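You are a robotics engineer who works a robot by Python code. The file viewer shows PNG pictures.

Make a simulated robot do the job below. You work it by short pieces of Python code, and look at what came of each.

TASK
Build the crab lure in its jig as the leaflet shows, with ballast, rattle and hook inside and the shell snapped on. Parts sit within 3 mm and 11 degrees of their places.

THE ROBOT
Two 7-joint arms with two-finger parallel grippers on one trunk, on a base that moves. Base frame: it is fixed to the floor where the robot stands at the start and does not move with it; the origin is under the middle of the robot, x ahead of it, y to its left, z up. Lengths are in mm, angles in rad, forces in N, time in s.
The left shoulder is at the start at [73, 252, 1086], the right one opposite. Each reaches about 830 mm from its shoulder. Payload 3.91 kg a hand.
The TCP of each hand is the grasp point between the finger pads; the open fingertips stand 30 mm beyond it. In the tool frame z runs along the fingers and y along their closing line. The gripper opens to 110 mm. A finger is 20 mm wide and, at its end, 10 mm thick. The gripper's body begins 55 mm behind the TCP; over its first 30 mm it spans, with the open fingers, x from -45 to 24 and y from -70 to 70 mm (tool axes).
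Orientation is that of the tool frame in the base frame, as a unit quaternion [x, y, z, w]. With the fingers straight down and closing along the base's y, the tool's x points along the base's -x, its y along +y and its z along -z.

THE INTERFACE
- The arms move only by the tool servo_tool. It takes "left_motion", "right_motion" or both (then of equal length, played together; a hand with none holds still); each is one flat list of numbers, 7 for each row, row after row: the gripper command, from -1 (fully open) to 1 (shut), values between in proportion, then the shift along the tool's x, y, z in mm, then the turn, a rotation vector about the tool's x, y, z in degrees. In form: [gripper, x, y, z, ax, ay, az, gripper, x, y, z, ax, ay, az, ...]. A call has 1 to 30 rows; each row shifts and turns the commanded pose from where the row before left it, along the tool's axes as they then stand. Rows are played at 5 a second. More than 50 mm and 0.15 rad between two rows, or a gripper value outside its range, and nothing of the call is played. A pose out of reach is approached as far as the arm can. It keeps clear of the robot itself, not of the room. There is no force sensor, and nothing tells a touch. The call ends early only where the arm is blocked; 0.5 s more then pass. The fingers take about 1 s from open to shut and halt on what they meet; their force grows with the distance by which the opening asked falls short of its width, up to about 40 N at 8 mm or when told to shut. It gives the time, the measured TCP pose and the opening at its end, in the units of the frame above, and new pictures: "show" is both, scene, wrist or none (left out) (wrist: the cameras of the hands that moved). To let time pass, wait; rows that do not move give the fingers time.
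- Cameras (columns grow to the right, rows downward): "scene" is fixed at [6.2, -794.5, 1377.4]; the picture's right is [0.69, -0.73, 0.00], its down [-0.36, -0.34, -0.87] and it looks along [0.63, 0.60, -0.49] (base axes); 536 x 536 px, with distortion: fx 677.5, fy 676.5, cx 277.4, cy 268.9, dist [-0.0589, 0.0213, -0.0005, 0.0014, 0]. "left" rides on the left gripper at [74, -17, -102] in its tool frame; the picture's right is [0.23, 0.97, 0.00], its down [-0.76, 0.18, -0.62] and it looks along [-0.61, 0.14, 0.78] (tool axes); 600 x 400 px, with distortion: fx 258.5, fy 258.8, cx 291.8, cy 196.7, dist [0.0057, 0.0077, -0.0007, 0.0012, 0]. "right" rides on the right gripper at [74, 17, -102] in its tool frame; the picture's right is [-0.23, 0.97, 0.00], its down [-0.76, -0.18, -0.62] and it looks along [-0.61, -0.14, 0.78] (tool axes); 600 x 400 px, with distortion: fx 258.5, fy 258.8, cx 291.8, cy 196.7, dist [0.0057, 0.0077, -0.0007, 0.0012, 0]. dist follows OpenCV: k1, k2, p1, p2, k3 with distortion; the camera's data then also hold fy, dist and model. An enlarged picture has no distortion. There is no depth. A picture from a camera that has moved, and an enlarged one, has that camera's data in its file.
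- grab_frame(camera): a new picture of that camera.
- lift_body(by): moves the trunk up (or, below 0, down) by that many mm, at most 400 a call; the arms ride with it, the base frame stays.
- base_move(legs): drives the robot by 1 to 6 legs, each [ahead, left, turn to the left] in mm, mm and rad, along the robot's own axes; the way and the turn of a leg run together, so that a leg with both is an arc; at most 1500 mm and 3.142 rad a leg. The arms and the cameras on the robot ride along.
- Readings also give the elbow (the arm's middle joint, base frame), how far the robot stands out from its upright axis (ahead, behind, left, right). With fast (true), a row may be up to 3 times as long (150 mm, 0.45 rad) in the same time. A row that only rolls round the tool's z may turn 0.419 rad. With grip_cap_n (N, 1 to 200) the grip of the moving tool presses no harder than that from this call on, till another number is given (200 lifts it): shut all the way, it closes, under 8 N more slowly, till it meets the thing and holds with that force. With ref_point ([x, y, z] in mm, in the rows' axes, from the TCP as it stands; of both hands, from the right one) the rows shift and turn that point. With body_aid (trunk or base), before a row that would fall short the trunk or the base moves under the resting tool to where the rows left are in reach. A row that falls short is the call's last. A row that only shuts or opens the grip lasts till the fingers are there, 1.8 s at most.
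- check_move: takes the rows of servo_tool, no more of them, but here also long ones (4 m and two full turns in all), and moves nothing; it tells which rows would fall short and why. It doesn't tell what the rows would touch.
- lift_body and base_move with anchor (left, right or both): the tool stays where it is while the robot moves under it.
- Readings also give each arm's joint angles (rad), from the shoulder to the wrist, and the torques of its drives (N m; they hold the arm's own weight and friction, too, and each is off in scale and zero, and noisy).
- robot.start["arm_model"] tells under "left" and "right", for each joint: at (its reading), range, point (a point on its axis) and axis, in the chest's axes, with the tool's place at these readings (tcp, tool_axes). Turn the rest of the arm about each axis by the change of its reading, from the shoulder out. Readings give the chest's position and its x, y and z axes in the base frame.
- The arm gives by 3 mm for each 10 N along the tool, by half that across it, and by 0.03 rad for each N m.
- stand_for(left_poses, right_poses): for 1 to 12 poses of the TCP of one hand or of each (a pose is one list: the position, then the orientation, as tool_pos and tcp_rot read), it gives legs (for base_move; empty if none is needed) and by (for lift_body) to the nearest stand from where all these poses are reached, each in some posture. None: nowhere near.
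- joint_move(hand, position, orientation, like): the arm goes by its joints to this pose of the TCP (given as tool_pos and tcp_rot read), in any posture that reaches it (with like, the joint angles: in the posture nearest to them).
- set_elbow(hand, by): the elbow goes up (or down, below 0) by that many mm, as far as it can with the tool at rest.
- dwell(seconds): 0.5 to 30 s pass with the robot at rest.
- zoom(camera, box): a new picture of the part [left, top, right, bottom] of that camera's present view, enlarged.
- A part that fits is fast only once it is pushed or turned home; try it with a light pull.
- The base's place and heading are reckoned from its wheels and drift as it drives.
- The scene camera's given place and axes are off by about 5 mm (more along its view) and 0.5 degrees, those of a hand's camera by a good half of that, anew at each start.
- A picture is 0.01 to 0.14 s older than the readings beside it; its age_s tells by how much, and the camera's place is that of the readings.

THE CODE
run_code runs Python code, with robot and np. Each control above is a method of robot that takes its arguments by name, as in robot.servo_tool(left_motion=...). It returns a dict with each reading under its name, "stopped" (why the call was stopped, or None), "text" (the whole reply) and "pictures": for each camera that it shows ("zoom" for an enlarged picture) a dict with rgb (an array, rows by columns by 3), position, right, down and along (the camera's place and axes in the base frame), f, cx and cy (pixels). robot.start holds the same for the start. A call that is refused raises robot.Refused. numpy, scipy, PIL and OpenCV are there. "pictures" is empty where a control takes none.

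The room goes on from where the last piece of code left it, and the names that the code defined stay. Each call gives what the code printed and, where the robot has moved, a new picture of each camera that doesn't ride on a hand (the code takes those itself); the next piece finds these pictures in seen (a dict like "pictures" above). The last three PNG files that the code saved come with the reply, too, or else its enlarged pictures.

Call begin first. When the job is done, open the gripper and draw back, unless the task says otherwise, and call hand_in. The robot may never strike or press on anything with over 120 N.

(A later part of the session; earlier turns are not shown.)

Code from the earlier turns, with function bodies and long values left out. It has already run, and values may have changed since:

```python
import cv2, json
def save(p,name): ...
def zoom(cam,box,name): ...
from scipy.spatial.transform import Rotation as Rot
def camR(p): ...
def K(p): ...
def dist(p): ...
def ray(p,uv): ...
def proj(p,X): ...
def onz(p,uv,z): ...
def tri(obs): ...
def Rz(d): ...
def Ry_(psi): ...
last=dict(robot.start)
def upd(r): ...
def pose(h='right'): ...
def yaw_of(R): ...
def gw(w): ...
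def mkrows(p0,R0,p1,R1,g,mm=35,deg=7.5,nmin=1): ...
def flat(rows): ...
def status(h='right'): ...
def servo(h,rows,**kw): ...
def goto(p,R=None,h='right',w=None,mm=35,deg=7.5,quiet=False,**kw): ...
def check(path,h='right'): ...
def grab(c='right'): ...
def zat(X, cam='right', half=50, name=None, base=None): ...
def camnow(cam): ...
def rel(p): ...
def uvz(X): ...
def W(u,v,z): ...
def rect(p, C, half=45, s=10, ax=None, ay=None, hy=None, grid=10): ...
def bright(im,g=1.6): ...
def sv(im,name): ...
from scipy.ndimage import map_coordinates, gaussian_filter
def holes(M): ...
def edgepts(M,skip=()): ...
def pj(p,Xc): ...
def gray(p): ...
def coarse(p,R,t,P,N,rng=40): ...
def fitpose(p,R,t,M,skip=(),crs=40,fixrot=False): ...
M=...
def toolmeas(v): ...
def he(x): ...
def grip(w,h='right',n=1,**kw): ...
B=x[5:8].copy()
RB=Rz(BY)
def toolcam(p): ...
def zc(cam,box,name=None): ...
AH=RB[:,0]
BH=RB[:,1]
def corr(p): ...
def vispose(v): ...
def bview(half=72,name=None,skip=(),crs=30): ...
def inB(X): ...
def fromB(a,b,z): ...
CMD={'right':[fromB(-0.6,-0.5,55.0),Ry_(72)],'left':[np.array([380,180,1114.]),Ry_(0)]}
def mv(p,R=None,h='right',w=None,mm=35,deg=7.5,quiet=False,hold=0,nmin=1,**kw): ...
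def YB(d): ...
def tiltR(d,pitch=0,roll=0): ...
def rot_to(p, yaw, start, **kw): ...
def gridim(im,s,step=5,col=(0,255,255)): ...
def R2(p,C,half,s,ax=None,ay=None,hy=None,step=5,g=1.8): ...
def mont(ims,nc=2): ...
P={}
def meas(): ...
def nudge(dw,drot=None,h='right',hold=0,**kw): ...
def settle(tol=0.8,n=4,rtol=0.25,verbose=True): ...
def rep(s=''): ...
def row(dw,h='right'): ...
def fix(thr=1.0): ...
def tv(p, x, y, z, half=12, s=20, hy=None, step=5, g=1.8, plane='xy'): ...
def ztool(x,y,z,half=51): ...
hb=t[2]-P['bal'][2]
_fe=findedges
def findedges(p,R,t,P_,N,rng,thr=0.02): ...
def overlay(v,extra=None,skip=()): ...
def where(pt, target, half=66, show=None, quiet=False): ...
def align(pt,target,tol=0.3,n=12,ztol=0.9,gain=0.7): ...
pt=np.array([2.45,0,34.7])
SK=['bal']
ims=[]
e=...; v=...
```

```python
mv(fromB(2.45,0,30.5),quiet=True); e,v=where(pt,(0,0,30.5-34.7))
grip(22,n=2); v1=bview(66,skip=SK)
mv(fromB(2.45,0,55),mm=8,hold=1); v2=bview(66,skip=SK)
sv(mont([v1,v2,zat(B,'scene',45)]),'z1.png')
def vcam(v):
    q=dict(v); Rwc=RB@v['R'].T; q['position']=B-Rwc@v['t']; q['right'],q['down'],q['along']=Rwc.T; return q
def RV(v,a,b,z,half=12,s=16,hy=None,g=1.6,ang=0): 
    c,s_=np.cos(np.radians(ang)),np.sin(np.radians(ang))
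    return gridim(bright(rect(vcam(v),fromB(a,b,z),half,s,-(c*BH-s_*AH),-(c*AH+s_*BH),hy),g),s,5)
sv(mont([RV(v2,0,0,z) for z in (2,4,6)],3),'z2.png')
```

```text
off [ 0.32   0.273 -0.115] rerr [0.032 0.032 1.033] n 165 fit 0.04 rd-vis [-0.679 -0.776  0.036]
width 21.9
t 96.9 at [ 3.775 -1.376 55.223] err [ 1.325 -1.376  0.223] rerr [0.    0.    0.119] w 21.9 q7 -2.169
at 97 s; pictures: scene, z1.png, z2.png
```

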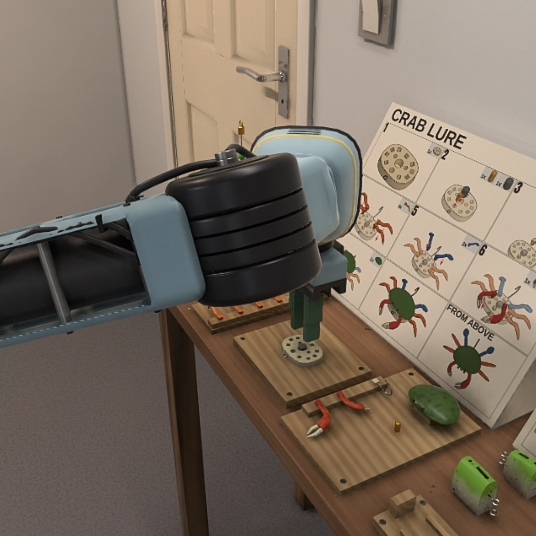

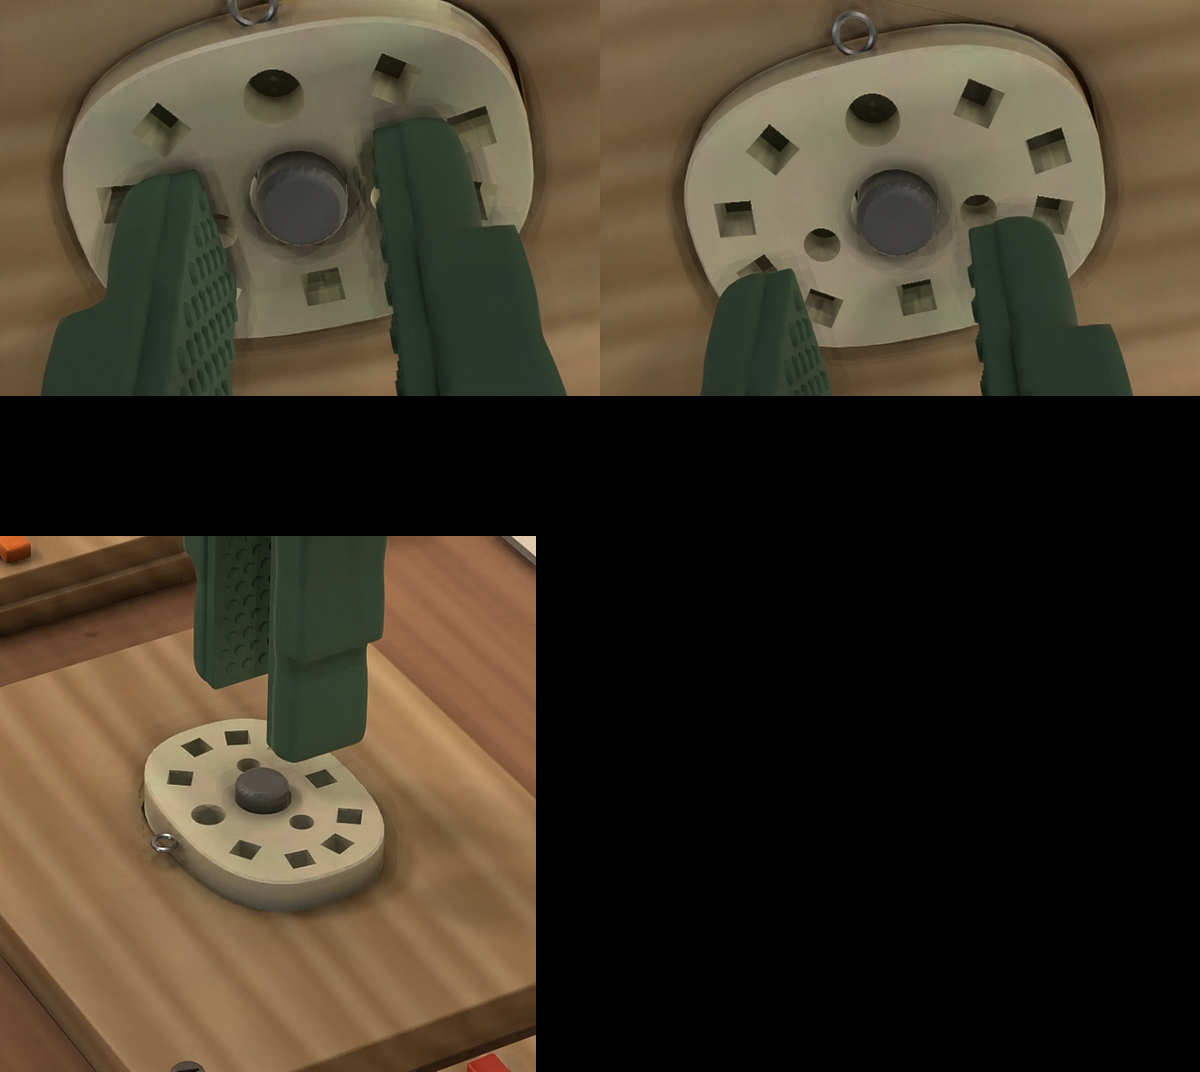

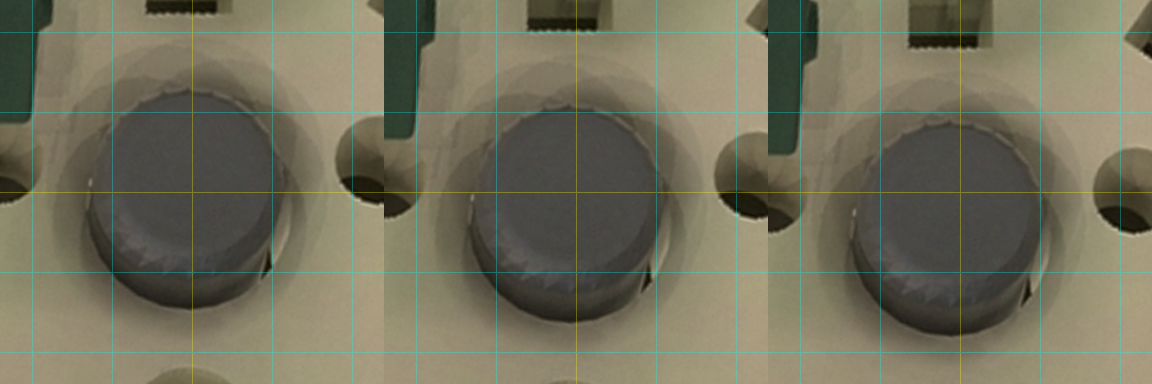

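```python
grip(0); mv(fromB(3,0,38),mm=6,hold=1,quiet=True)
tip=np.array([0,0,30.])
for z in (36,35,34,33,32,31,30):
    mv(fromB(3,0,z),quiet=True); e,v=where(tip,(3,0,0),quiet=True); print(z-30,e,last['right_joint torques'])
v1=v
mv(fromB(3,0,55),mm=8,hold=1,w=22); v2=bview(66,skip=SK)
sv(mont([RV(v2,0,0,z) for z in (2,4,6)],3),'z2.png')
```

```text
width 0.0
6 [0.07  0.068 5.803] [16.96, 2.95, 7.16, -2.34, 0.01, -0.1, 0.11]
5 [0.449 0.543 4.683] [16.49, 2.68, 7.36, -2.71, 0.14, -0.1, 0.07]
4 [0.38  0.644 4.338] [16.75, 1.91, 6.25, -2.01, 0.04, 0.11, 0.13]
3 [-0.007  0.147  4.343] [16.1, 1.7, 5.91, -1.97, 0.0, 0.13, 0.14]
2 [0.01  0.108 4.326] [14.26, 2.76, 5.55, -2.33, 0.08, -0.13, 0.14]
1 [0.017 0.102 4.315] [13.39, 2.78, 5.25, -2.07, 0.03, -0.3, 0.11]
0 [0.013 0.104 4.316] [12.5, 3.11, 4.53, -1.89, 0.01, -0.36, 0.14]
t 103.3 at [ 4.056  0.3   54.523] err [ 1.056  0.3   -0.477] rerr [0.    0.    0.119] w 22.2 q7 -2.168
at 103 s; pictures: scene, z2.png
```

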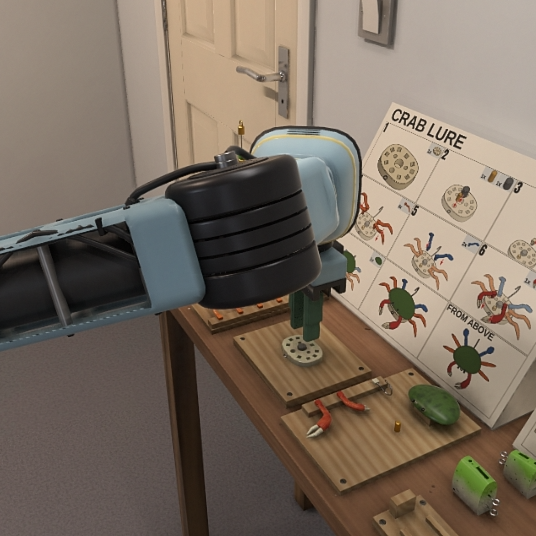

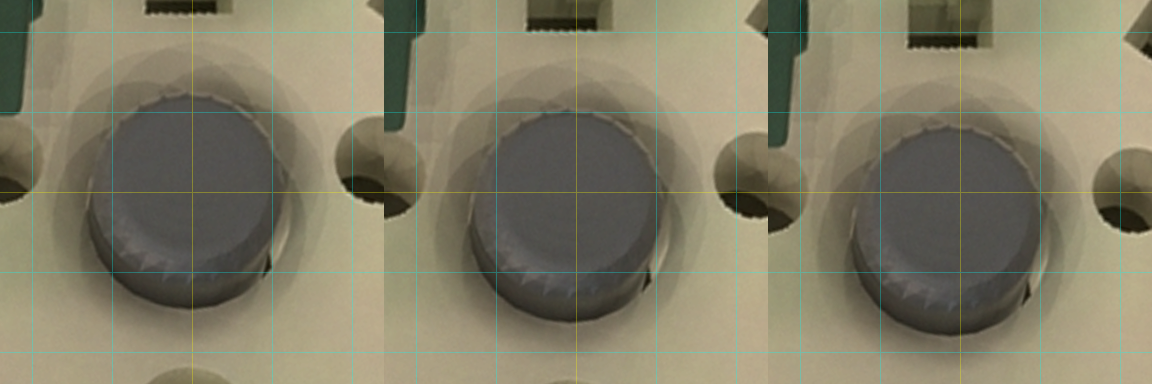

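```python
mv(fromB(3,0,75),quiet=True)
tr=P['rat']-5*AH; tr[2]=B[2]
rot_to(tr+[0,0,70],-180,0,w=20)
mv(tr+[0,0,38],mm=10,hold=1); t,Q=fix()
p=ztool(5,0,38); h=t[2]-P['rat'][2]; print(h)
sv(mont([p,tv(p,0,0,h,15,13)]),'z1.png')
```

```text
t 110.6 at [  20.177 -177.076   68.923] err [ 0.45   0.005 -1.077] rerr [0.245 0.076 0.119] w 20.0 q7 0.539
t 111.9 at [  19.26  -177.172   37.123] err [-0.467 -0.091 -0.877] rerr [ 0.037  0.226 -0.107] w 20.0 q7 0.555
  fix [0.944 0.843 0.797] -> [-0.201 -0.252 -0.981]
38.53223670636817
at 113 s; pictures: scene, z1.png
```

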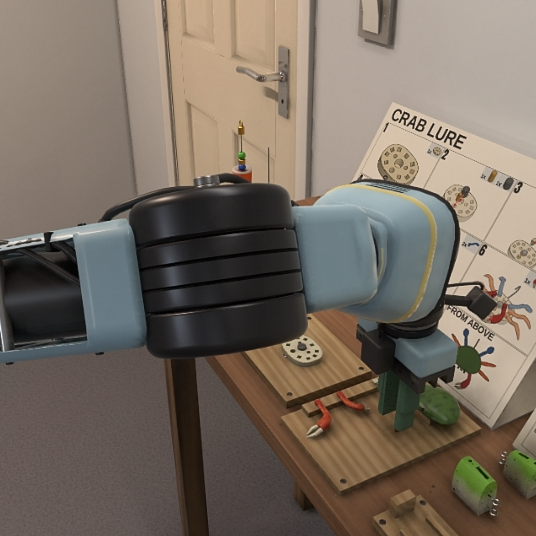

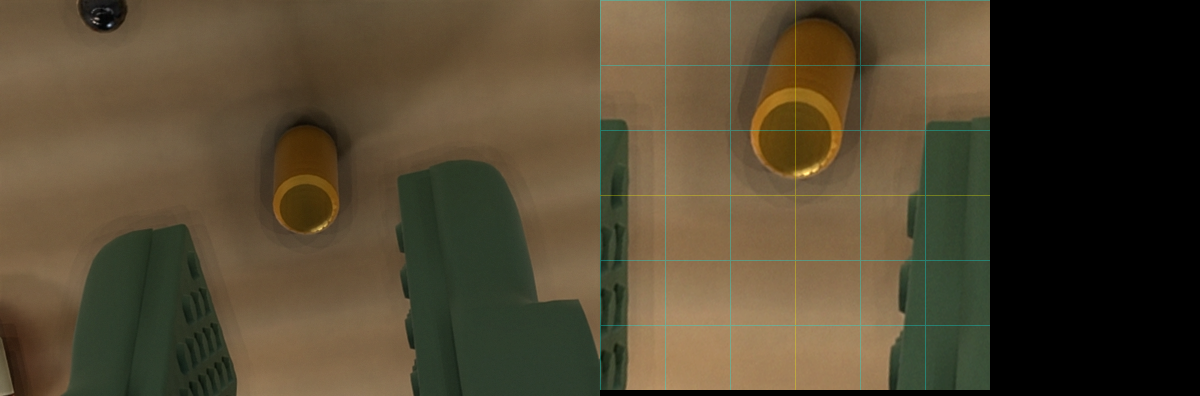

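```python
mv(tr+[0,0,23],mm=5,hold=1)
t,Q=meas(); hb=t[2]-P['rat'][2]; print(inB(t),hb)
p0=ztool(3,0,30)
grip(0,grip_cap_n=15,n=2)
p1=ztool(3,0,30)
mv(tr+[0,0,35],mm=6,quiet=True); mv(tr+[0,0,62],hold=1)
p2=ztool(3,0,30)
sv(mont([p0,p1,p2,tv(p2,5,0,hb,10,20)]),'z1.png')
```

```text
t 113.7 at [  22.041 -176.345   23.423] err [2.314 0.736 0.423] rerr [ 0.037  0.226 -0.107] w 20.0 q7 0.552
[  20.941 -175.512   23.335] 22.886533312922325
width 5.7
t 117.1 at [  21.25  -175.872   61.523] err [ 1.523  1.209 -0.477] rerr [ 0.037  0.226 -0.107] w 5.7 q7 0.546
at 117 s; pictures: scene, z1.png
```

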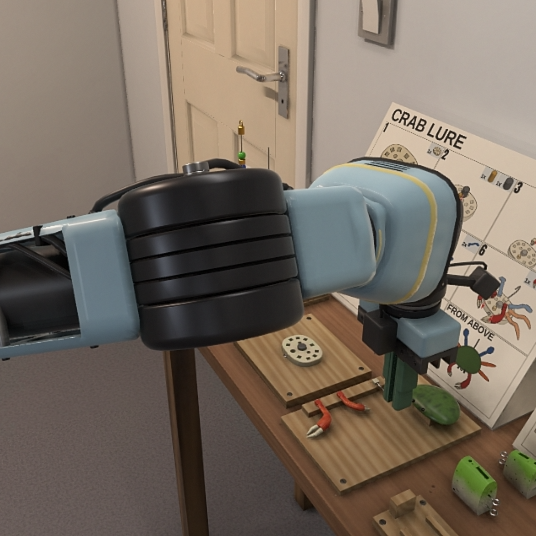

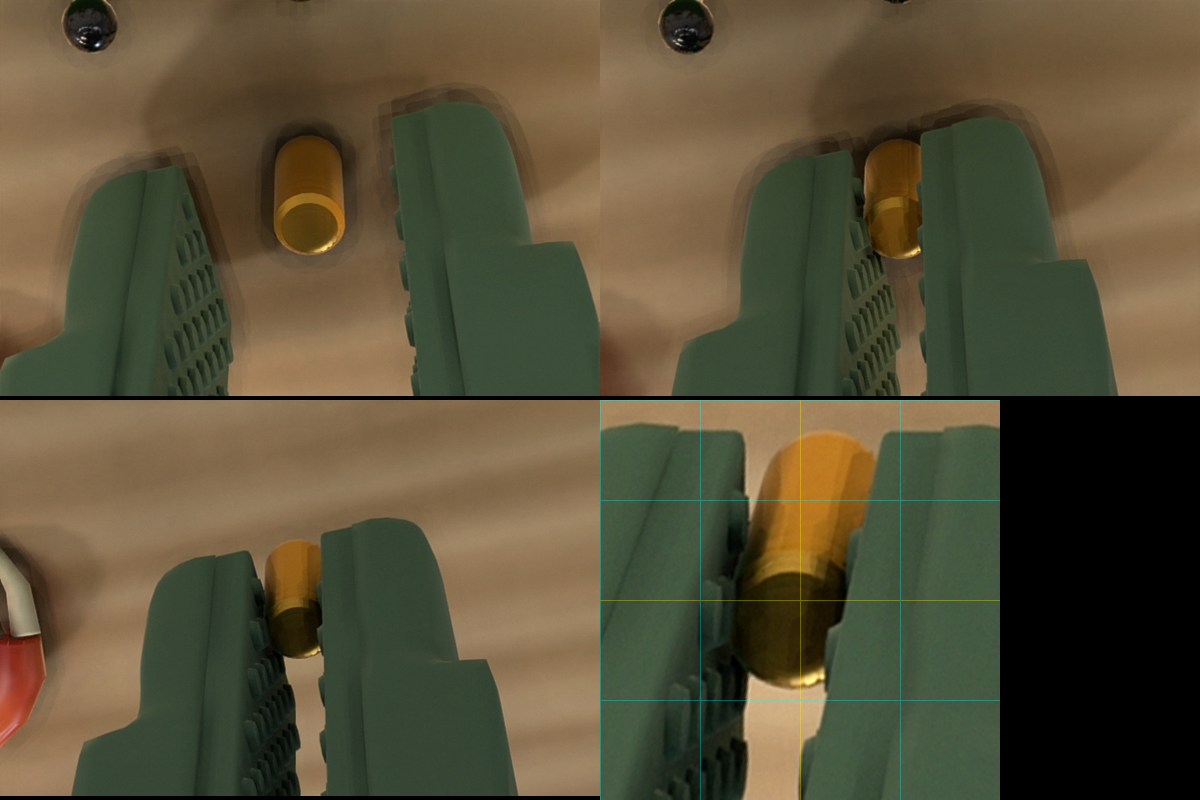

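```python
pt=np.array([3.8,-0.15,37.3]); SK=['bal','rat']
def tcp_for(pt,target,R=None):
    R=CMD['right'][1] if R is None else R
    return fromB(*target)-R@np.array(pt,float)
mv(tcp_for(pt,(-14,0,28)),hold=1); mv(tcp_for(pt,(-14,0,10)),mm=8,hold=1)
e,v=where(pt,(-14,0,10)); nudge(-RB@e*.8)
mv(tcp_for(pt,(-14,0,2.5)),mm=4,quiet=True)
e,v=align(pt,(-14,0,2.5),tol=.35)
sv(mont([v,overlay(v,skip=SK),zat(B,'scene',45)]),'z1.png')
```

```text
t 118.9 at [-16.717  -1.286  67.523] err [ 1.083 -1.136  2.223] rerr [ 0.15   0.208 -0.107] w 5.7 q7 0.963
t 120.1 at [-15.676   0.013  48.523] err [2.124 0.163 1.223] rerr [ 0.037  0.226 -0.107] w 5.7 q7 0.974
  off [-0.063 -0.319  0.71 ] rerr [0.025 0.24  0.456] n 308 fit 0.02 rd-vis [1.272 0.292 0.297]
  al [ 0.074  2.134 -1.122] 289
  al [ 0.134  0.131 -0.347] 290
at 122 s; pictures: scene, z1.png
```

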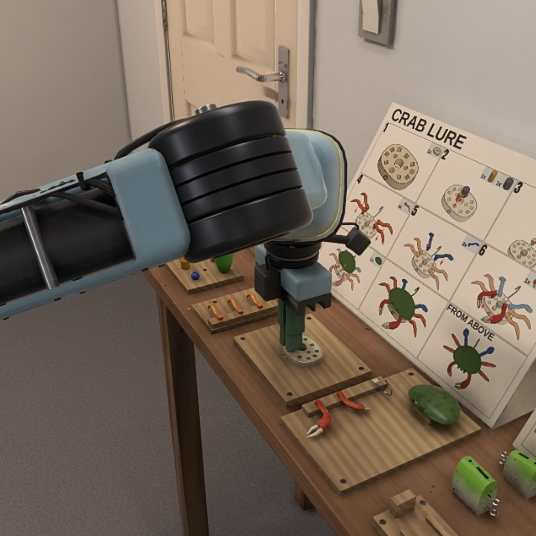

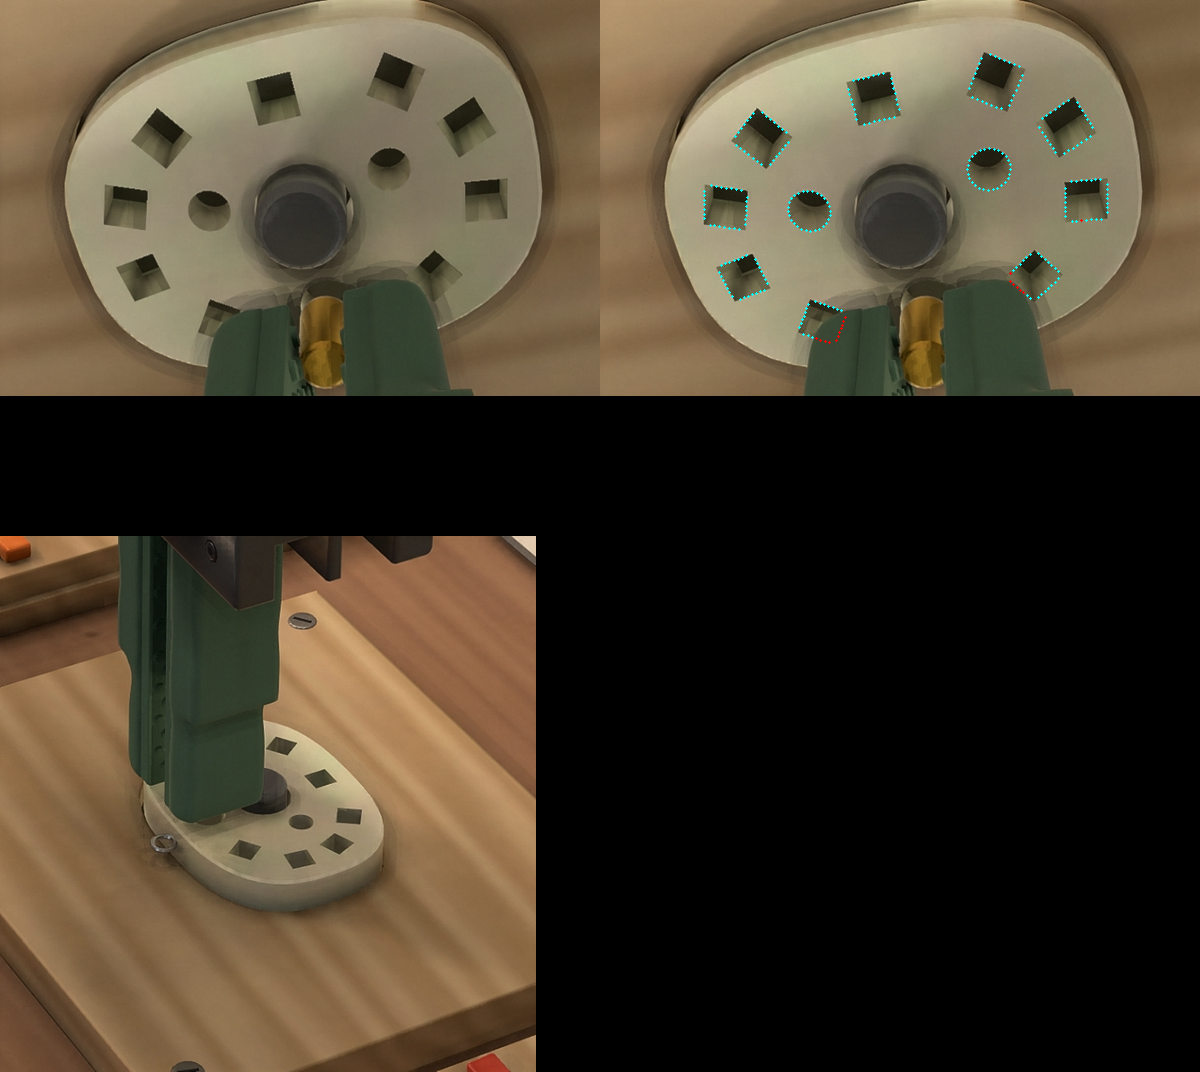

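```python
def descend(pt,ab,zs,corr_gain=0.5):
    out=[]
    for z in zs:
        mv(tcp_for(pt,(*ab,z)),mm=2,quiet=True); e,v=where(pt,(*ab,z),quiet=True); out.append(v)
        print('  z',z,'off',e,'tq',last['right_joint torques'][0],'n',v['e'][2].sum())
        if e[2]>1.8: print('  held up'); break
    return e,out
e,o=descend(pt,(-14,0),(0,-2,-4,-6))
sv(mont([o[-1],tv(ztool(3,0,30),5,0,hb,10,20)]),'z1.png')
```

```text
z 0 off [ 0.838 -0.726  1.187] tq 16.37 n 284
  z -2 off [ 0.904 -0.722  0.185] tq 16.27 n 277
  z -4 off [ 0.772 -0.624  1.833] tq 15.49 n 276
  held up
at 124 s; pictures: scene, z1.png
```

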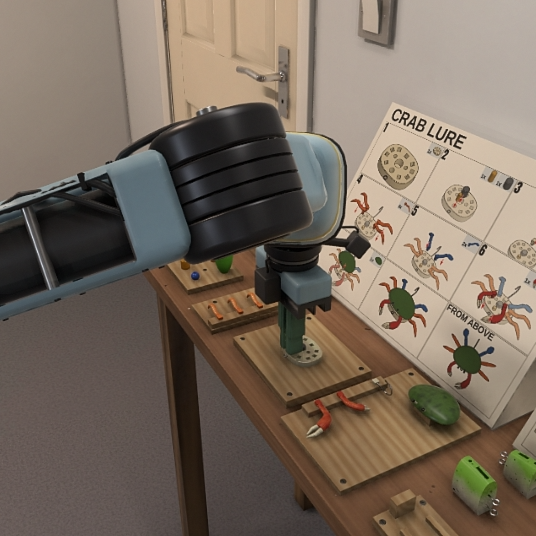

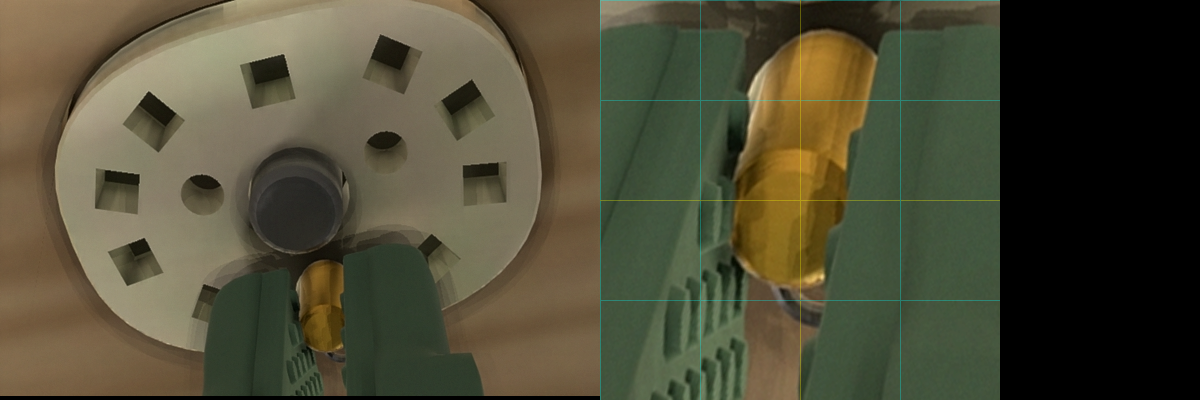

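```python
for i in range(3):
    nudge(-RB@np.array([e[0],e[1],0])*0.9); e,v=where(pt,(-14,0,-4))
    if e[2]<0.9: break
sv(mont([v,tv(ztool(3,0,30),5,0,hb,10,20),zat(B,'scene',45)]),'z1.png')
```

```text
off [ 0.767 -0.616  1.842] rerr [-0.043  0.369  0.432] n 277 fit 0.20 rd-vis [-0.074  0.257 -1.028]
  off [-0.949  0.188  0.645] rerr [0.015 0.225 0.381] n 280 fit 0.23 rd-vis [-0.18   0.55   0.043]
at 124 s; pictures: scene, z1.png
```

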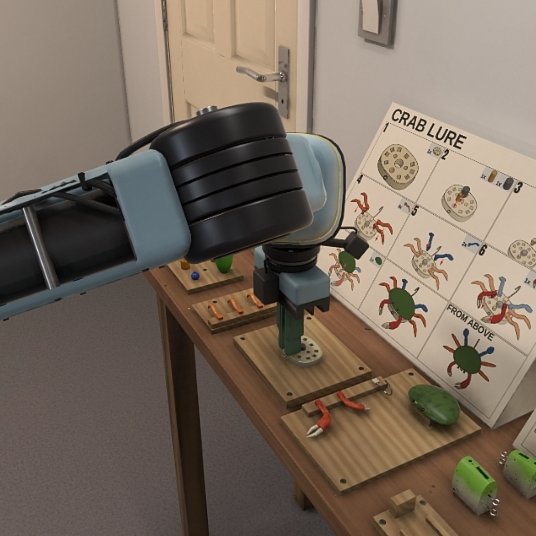

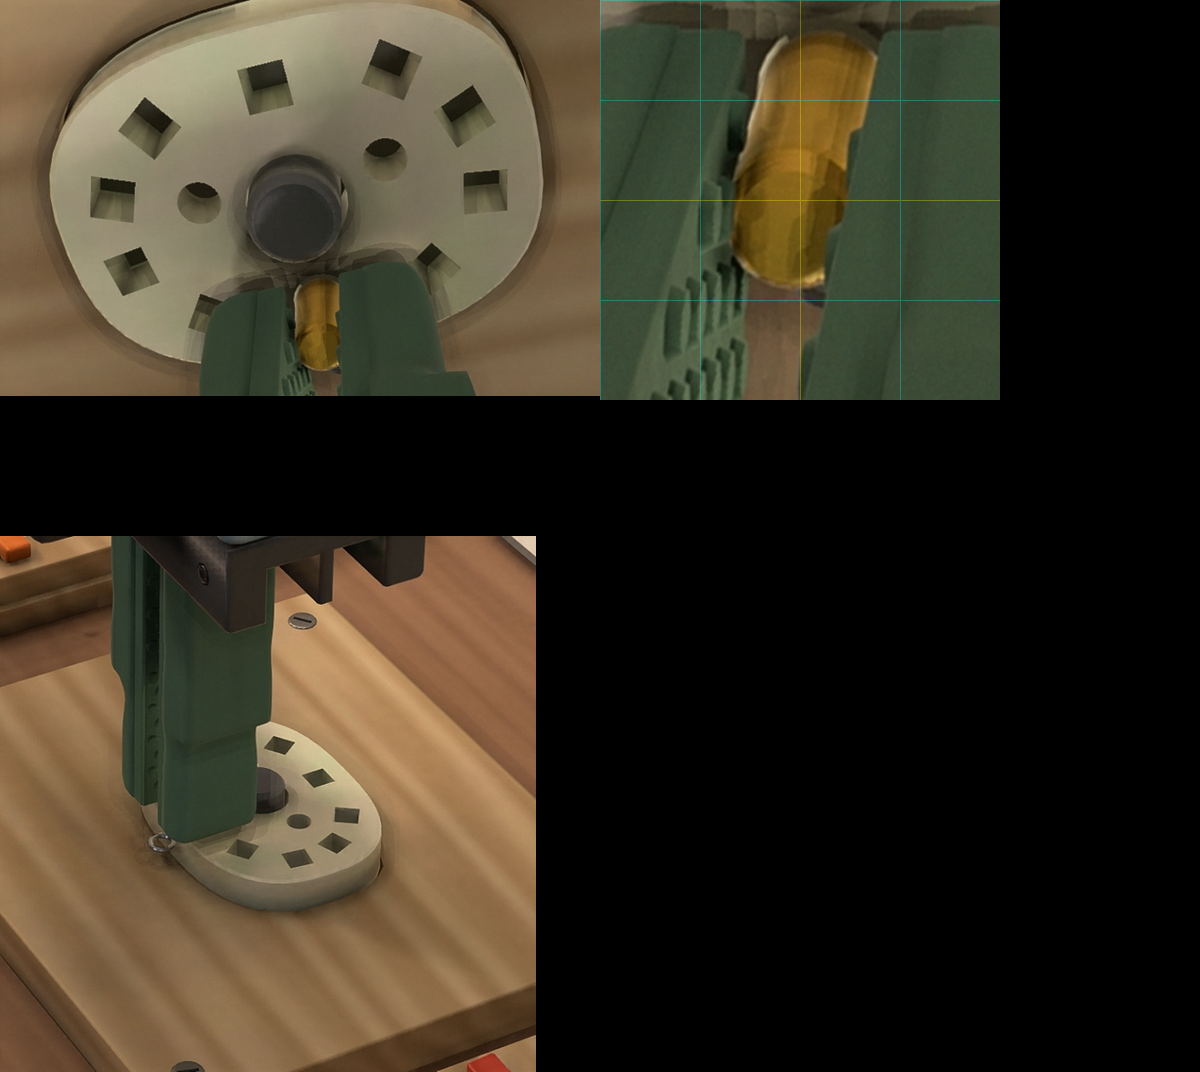

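```python
nudge(RB@np.array([0.5,0,0]))
e,o=descend(pt,(-14,0),(-5,-6.5))
sv(mont([o[-1],tv(ztool(3,0,30),5,0,hb,10,20)]),'z1.png')
```

```text
z -5 off [-1.01   0.076  0.7  ] tq 16.29 n 278
  z -6.5 off [-1.019  0.091  1.134] tq 16.25 n 271
at 126 s; pictures: scene, z1.png
```

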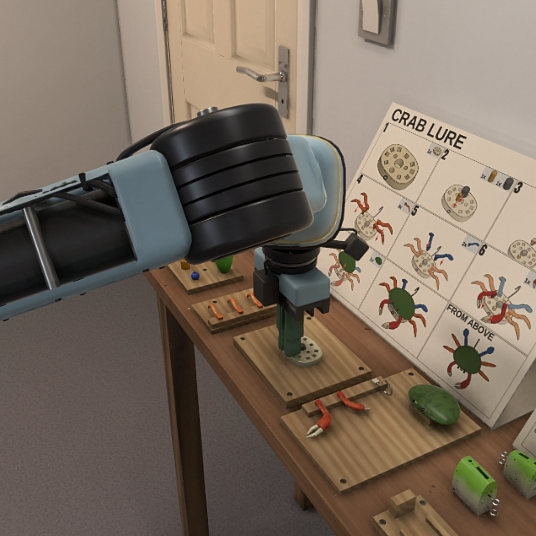

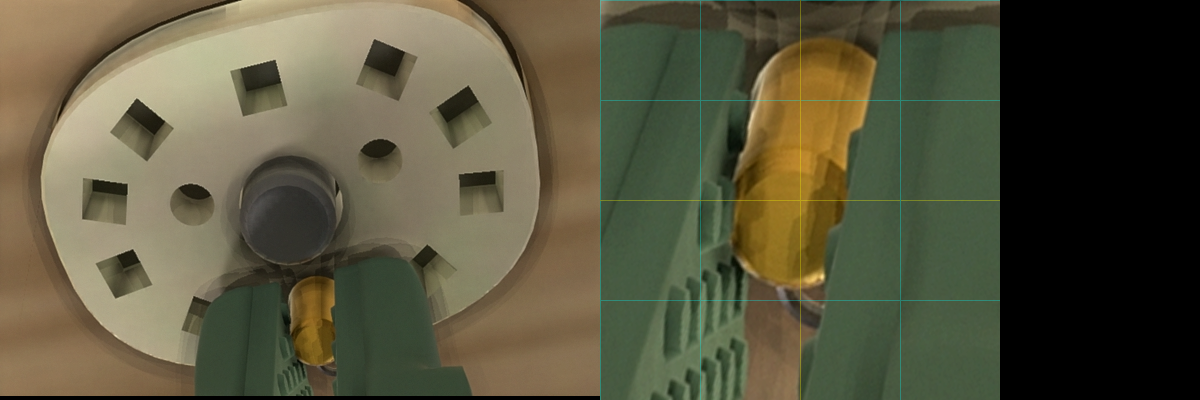

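```python
grip(14,n=2); v1=bview(66,skip=SK)
mv(tcp_for(pt,(-14,0,18)),mm=8,hold=1); v2=bview(66,skip=SK)
sv(mont([v1,v2,zat(B,'scene',45)]),'z1.png')
sv(mont([RV(v2,-14,0,z,8,24) for z in (2,4,6)],3),'z2.png')
```

```text
width 13.7
t 127.4 at [-18.712   0.577  56.023] err [-0.912  0.727  0.723] rerr [ 0.226 -0.037 -0.22 ] w 13.7 q7 0.995
at 127 s; pictures: scene, z1.png, z2.png
```

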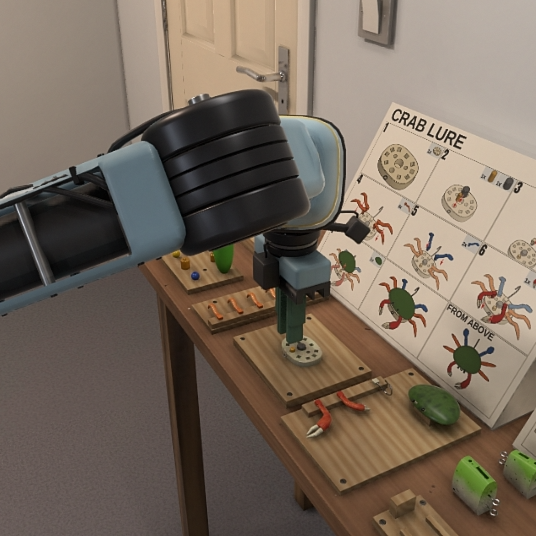

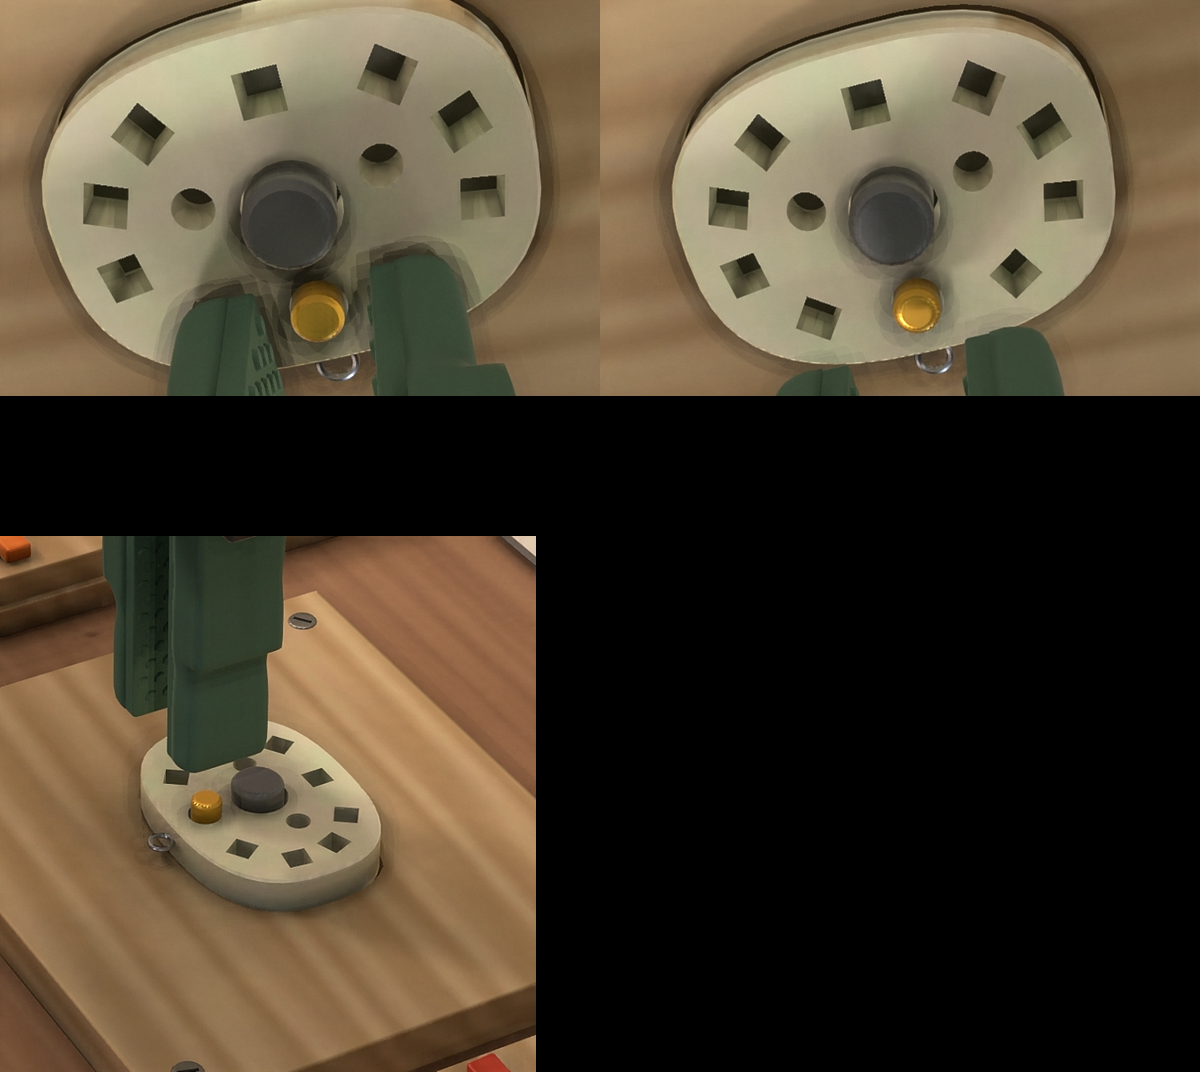

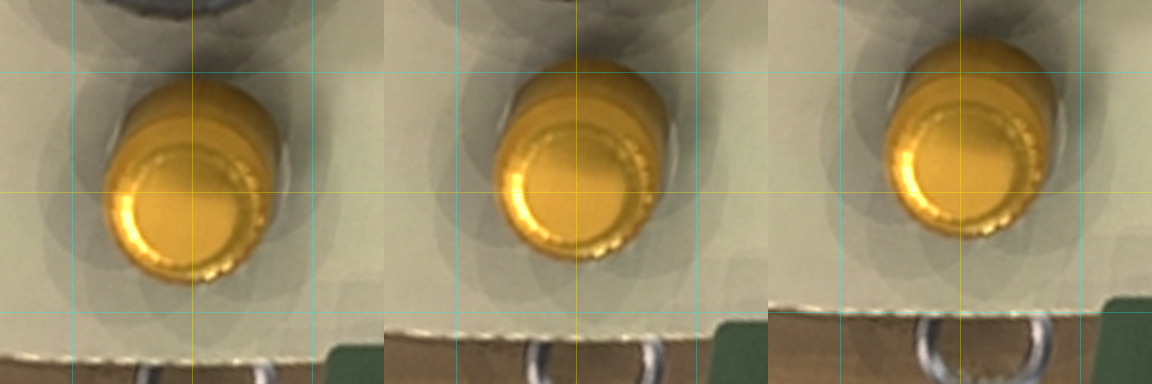

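```python
def press(ab,z0,zs,pt=tip):
    mv(tcp_for(pt,(*ab,z0)),mm=6,hold=1,quiet=True); e,v=where(pt,(*ab,z0),quiet=True); print('  start',e)
    if np.linalg.norm(e)>.8: nudge(-RB@e*.8)
    for z in zs:
        mv(tcp_for(pt,(*ab,z)),mm=2,quiet=True); e,v=where(pt,(*ab,0),quiet=True); print('  cmd',z,'at',e,last['right_joint torques'][:4],v['e'][2].sum())
    return v
grip(0); v=press((-19,0),9,(6,4,2,0))
mv(tcp_for(tip,(-19,0,35)),mm=8,w=20,quiet=True)
th=P['hook']-4*BH; th[2]=B[2]
rot_to(th+[0,0,65],-90,-180)
mv(th+[0,0,48],mm=10,hold=1); t,Q=fix()
p=ztool(4,0,48); h=t[2]-P['hook'][2]; print(h)
sv(mont([p,tv(p,0,0,h,15,13)]),'z1.png')
```

```text
width 0.0
  start [-0.85   0.46  -0.215]
  cmd 6 at [-0.458 -1.025  6.704] [16.12, 2.8, 6.41, -2.82] 307
  cmd 4 at [-0.497 -1.132  4.479] [16.53, 3.78, 6.53, -3.19] 302
  cmd 2 at [-0.446 -0.984  4.32 ] [15.5, 3.76, 5.88, -2.75] 298
  cmd 0 at [-0.391 -0.886  4.267] [13.58, 3.84, 5.25, -2.7] 305
t 137.0 at [  45.665 -104.615   64.923] err [-1.08   1.627 -0.077] rerr [0.279 0.201 0.303] w 20.1 q7 -0.915
t 137.8 at [  47.089 -105.403   47.123] err [ 0.344  0.839 -0.877] rerr [0.093 0.067 0.143] w 20.1 q7 -0.911
  fix [ 0.015 -0.803  0.476] -> [ 0.015 -0.803  0.476]
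48.37117958905128
at 138 s; pictures: scene, z1.png
```

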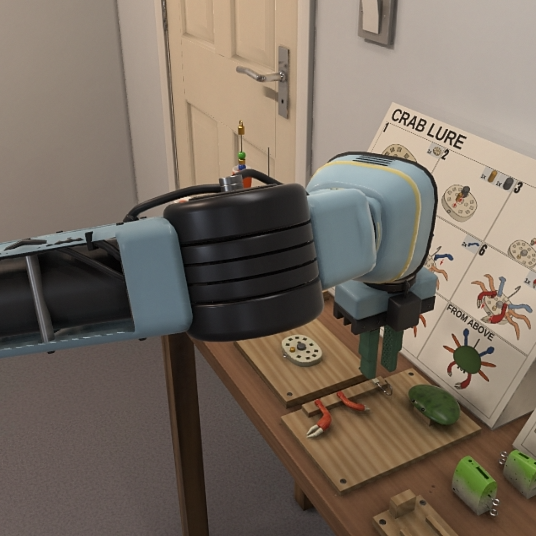

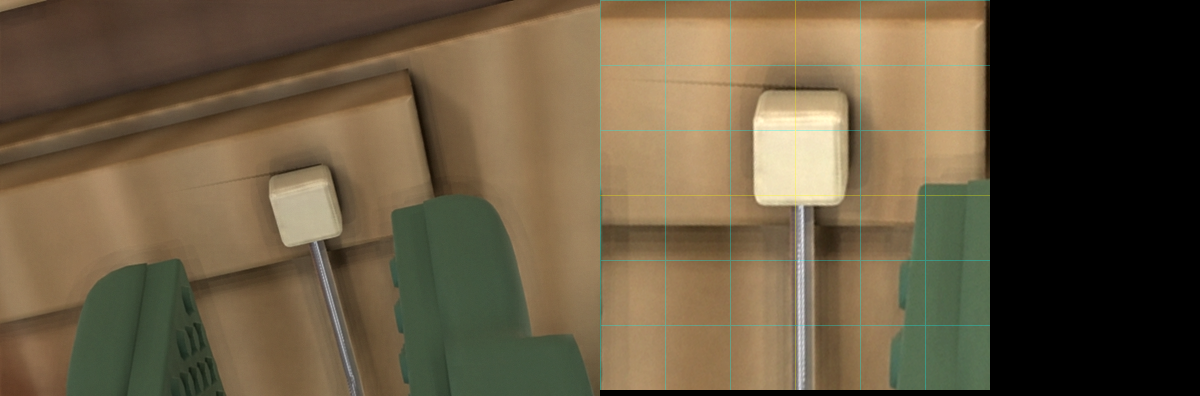

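```python
th=th-2.7*BH
grip(16)
mv(th+[0,0,30],mm=6,hold=1); fix(.8)
ims=[]
for z in (27,25.5,24.5,23.5):
    mv(th+[0,0,z],quiet=True); t,Q=meas(); print(z,inB(t),last['right_joint torques'])
    ims.append(tv(ztool(4,0,28),5,0,25.5,8,25))
sv(mont(ims,4),'z1.png')
```

```text
width 16.2
t 139.5 at [  46.368 -108.598   29.023] err [-0.377  0.344 -0.977] rerr [0.186 0.134 0.143] w 16.2 q7 -0.918
  fix [ 0.392 -0.189  0.896] -> [ 0.065  1.017 -0.755]
27 [  46.662 -109.917   26.966] [16.33, 4.24, 6.65, -2.98, 0.04, -0.13, 0.09]
25.5 [  45.892 -109.914   25.809] [15.21, 4.22, 6.2, -2.64, 0.02, -0.36, 0.11]
24.5 [  46.301 -109.819   25.797] [14.48, 4.62, 6.25, -2.85, 0.05, -0.7, 0.06]
23.5 [  47.041 -108.615   25.605] [14.16, 4.83, 6.03, -3.27, -0.21, -1.04, 0.04]
at 142 s; pictures: scene, z1.png
```

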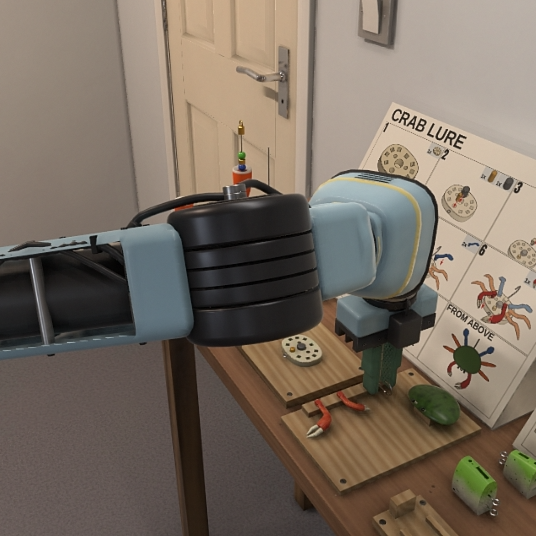

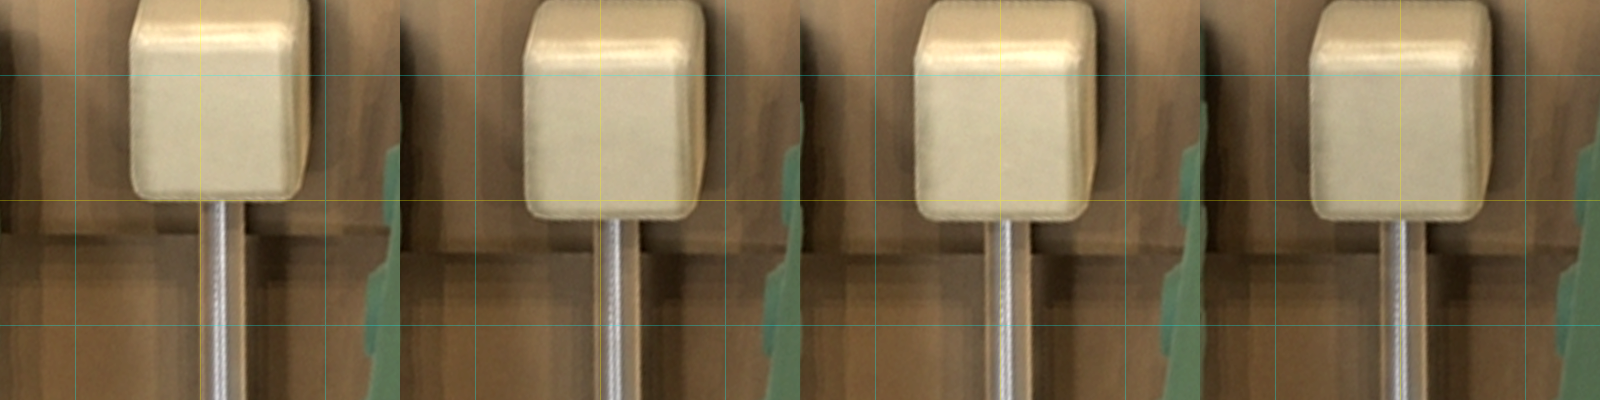

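```python
mv(th+[0,0,28],quiet=True); th=th+2*BH; mv(th+[0,0,28],quiet=True); mv(th+[0,0,25],quiet=True,mm=1.5); print(inB(meas()[0]),last['right_joint torques'])
ims=[tv(ztool(4,0,28),5,0,25.5,8,25)]
grip(0,grip_cap_n=30,n=2); ims.append(tv(ztool(4,0,28),5,0,25.5,8,25))
mv(th+[0,0,37],mm=2,quiet=True); ims.append(tv(ztool(4,0,28),5,0,25.5,8,25))
mv(th+[0,0,62],mm=8,hold=1); p2=ztool(4,0,28); ims.append(tv(p2,5,0,25.5,8,25))
sv(mont(ims,4),'z1.png')
t,Q=pose(); sv(mont([p2,zat(t+[0,0,-28],'scene',45)]),'z2.png')
```

```text
[  48.074 -108.052   26.272] [16.31, 2.86, 6.06, -2.53, -0.05, 0.12, 0.17]
width 5.8
t 147.4 at [  47.409 -107.3     60.923] err [ 0.664 -0.358 -1.077] rerr [ 0.16  -0.026  0.143] w 5.8 q7 -0.923
at 147 s; pictures: scene, z1.png, z2.png
```

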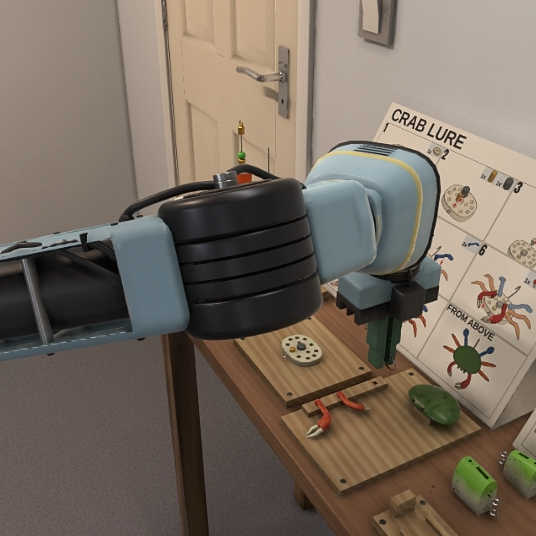

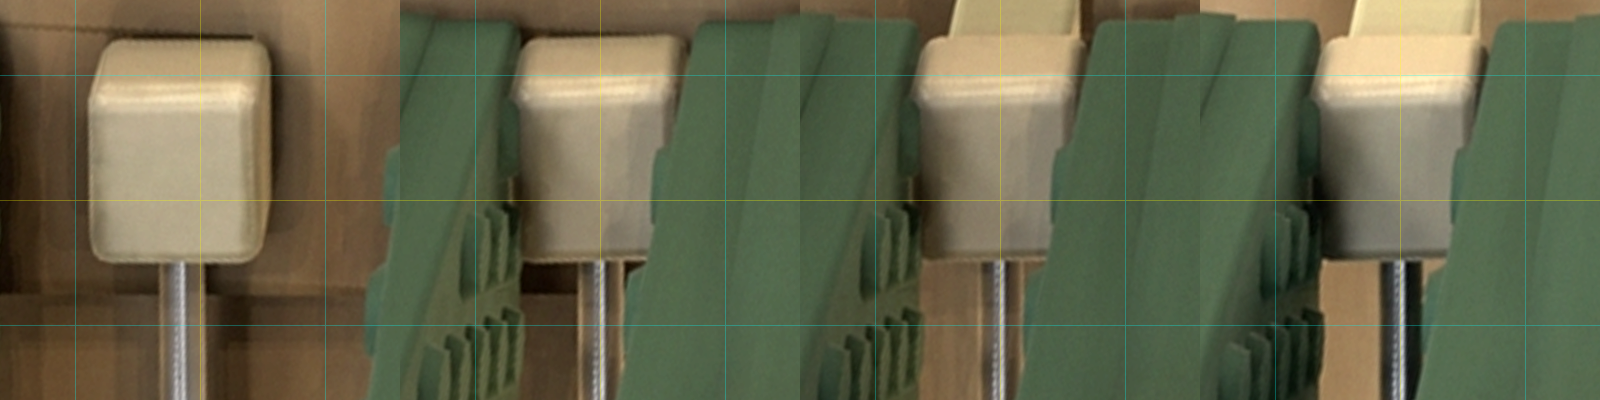

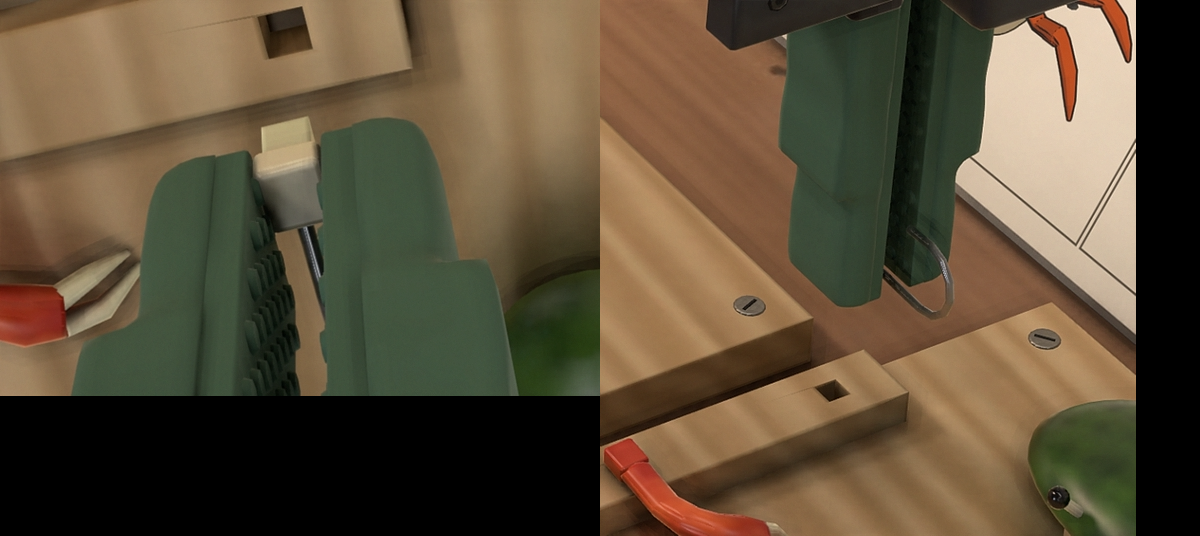

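```python
sv(mont([tv(p2,8.5,0,33,10,30,plane='yz',g=1.4,step=2),tv(p2,6,0,37,10,30,g=1.4,step=2)]),'z1.png')
```

```text
at 147 s; pictures: z1.png
```

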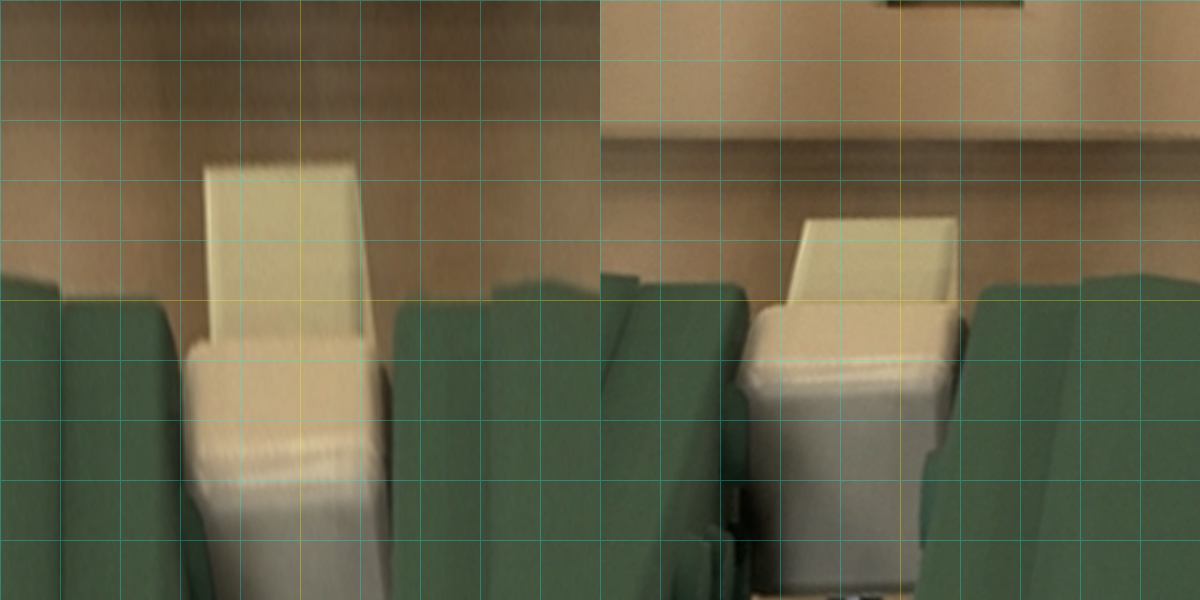

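```python
pt=np.array([6.0,-0.65,37.4]); SK=['bal','rat']
HO=holes(M)[0]
mv(th+[0,0,70],quiet=True)
R=YB(0)@Rot.from_euler('x',-1.5,degrees=True).as_matrix()
print('peg axis in belly frame',RB.T@R@np.array([0,-np.sin(np.radians(2)),1]))
mv(tcp_for(pt,(15,0,30),YB(-45)),YB(-45),quiet=True); mv(tcp_for(pt,(15,0,25),R),R,hold=1)
mv(tcp_for(pt,(15,0,10)),mm=8,hold=1,quiet=True)
e,v=where(pt,(15,0,10)); nudge(-RB@e*.8)
mv(tcp_for(pt,(15,0,2.5)),mm=4,quiet=True)
e,v=align(pt,(15,0,2.5),tol=.4)
def drawpeg(v,pt,im=None,yaw=0):
    im=overlay(v,skip=SK) if im is None else im
    c,s=np.cos(np.radians(yaw)),np.sin(np.radians(yaw))
    C=np.array([[c*x-s*y,s*x+c*y,0] for x,y in[(2.5,2.5),(2.5,-2.5),(-2.5,-2.5),(-2.5,2.5)]])+pt
    uv=proj(toolcam(v),C); cv2.polylines(im,[np.round(uv*16).astype('i4')],True,(255,0,255),1,cv2.LINE_AA,4); return im
sv(mont([v,drawpeg(v,pt),ztool(*pt)]),'z1.png')
```

```text
peg axis in belly frame [ 0.    -0.009 -1.001]
t 151.7 at [20.755 -0.43  63.623] err [-0.245 -0.101  1.219] rerr [-0.31   0.178  0.12 ] w 5.8 q7 -2.227
  off [ 0.836 -2.119  2.973] rerr [-0.327 -0.032  0.378] n 305 fit 0.01 rd-vis [-1.574  0.512  0.13 ]
  al [-1.009 -0.315 -0.745] 266
  al [-0.009  0.257  0.408] 287
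at 155 s; pictures: scene, z1.png
```

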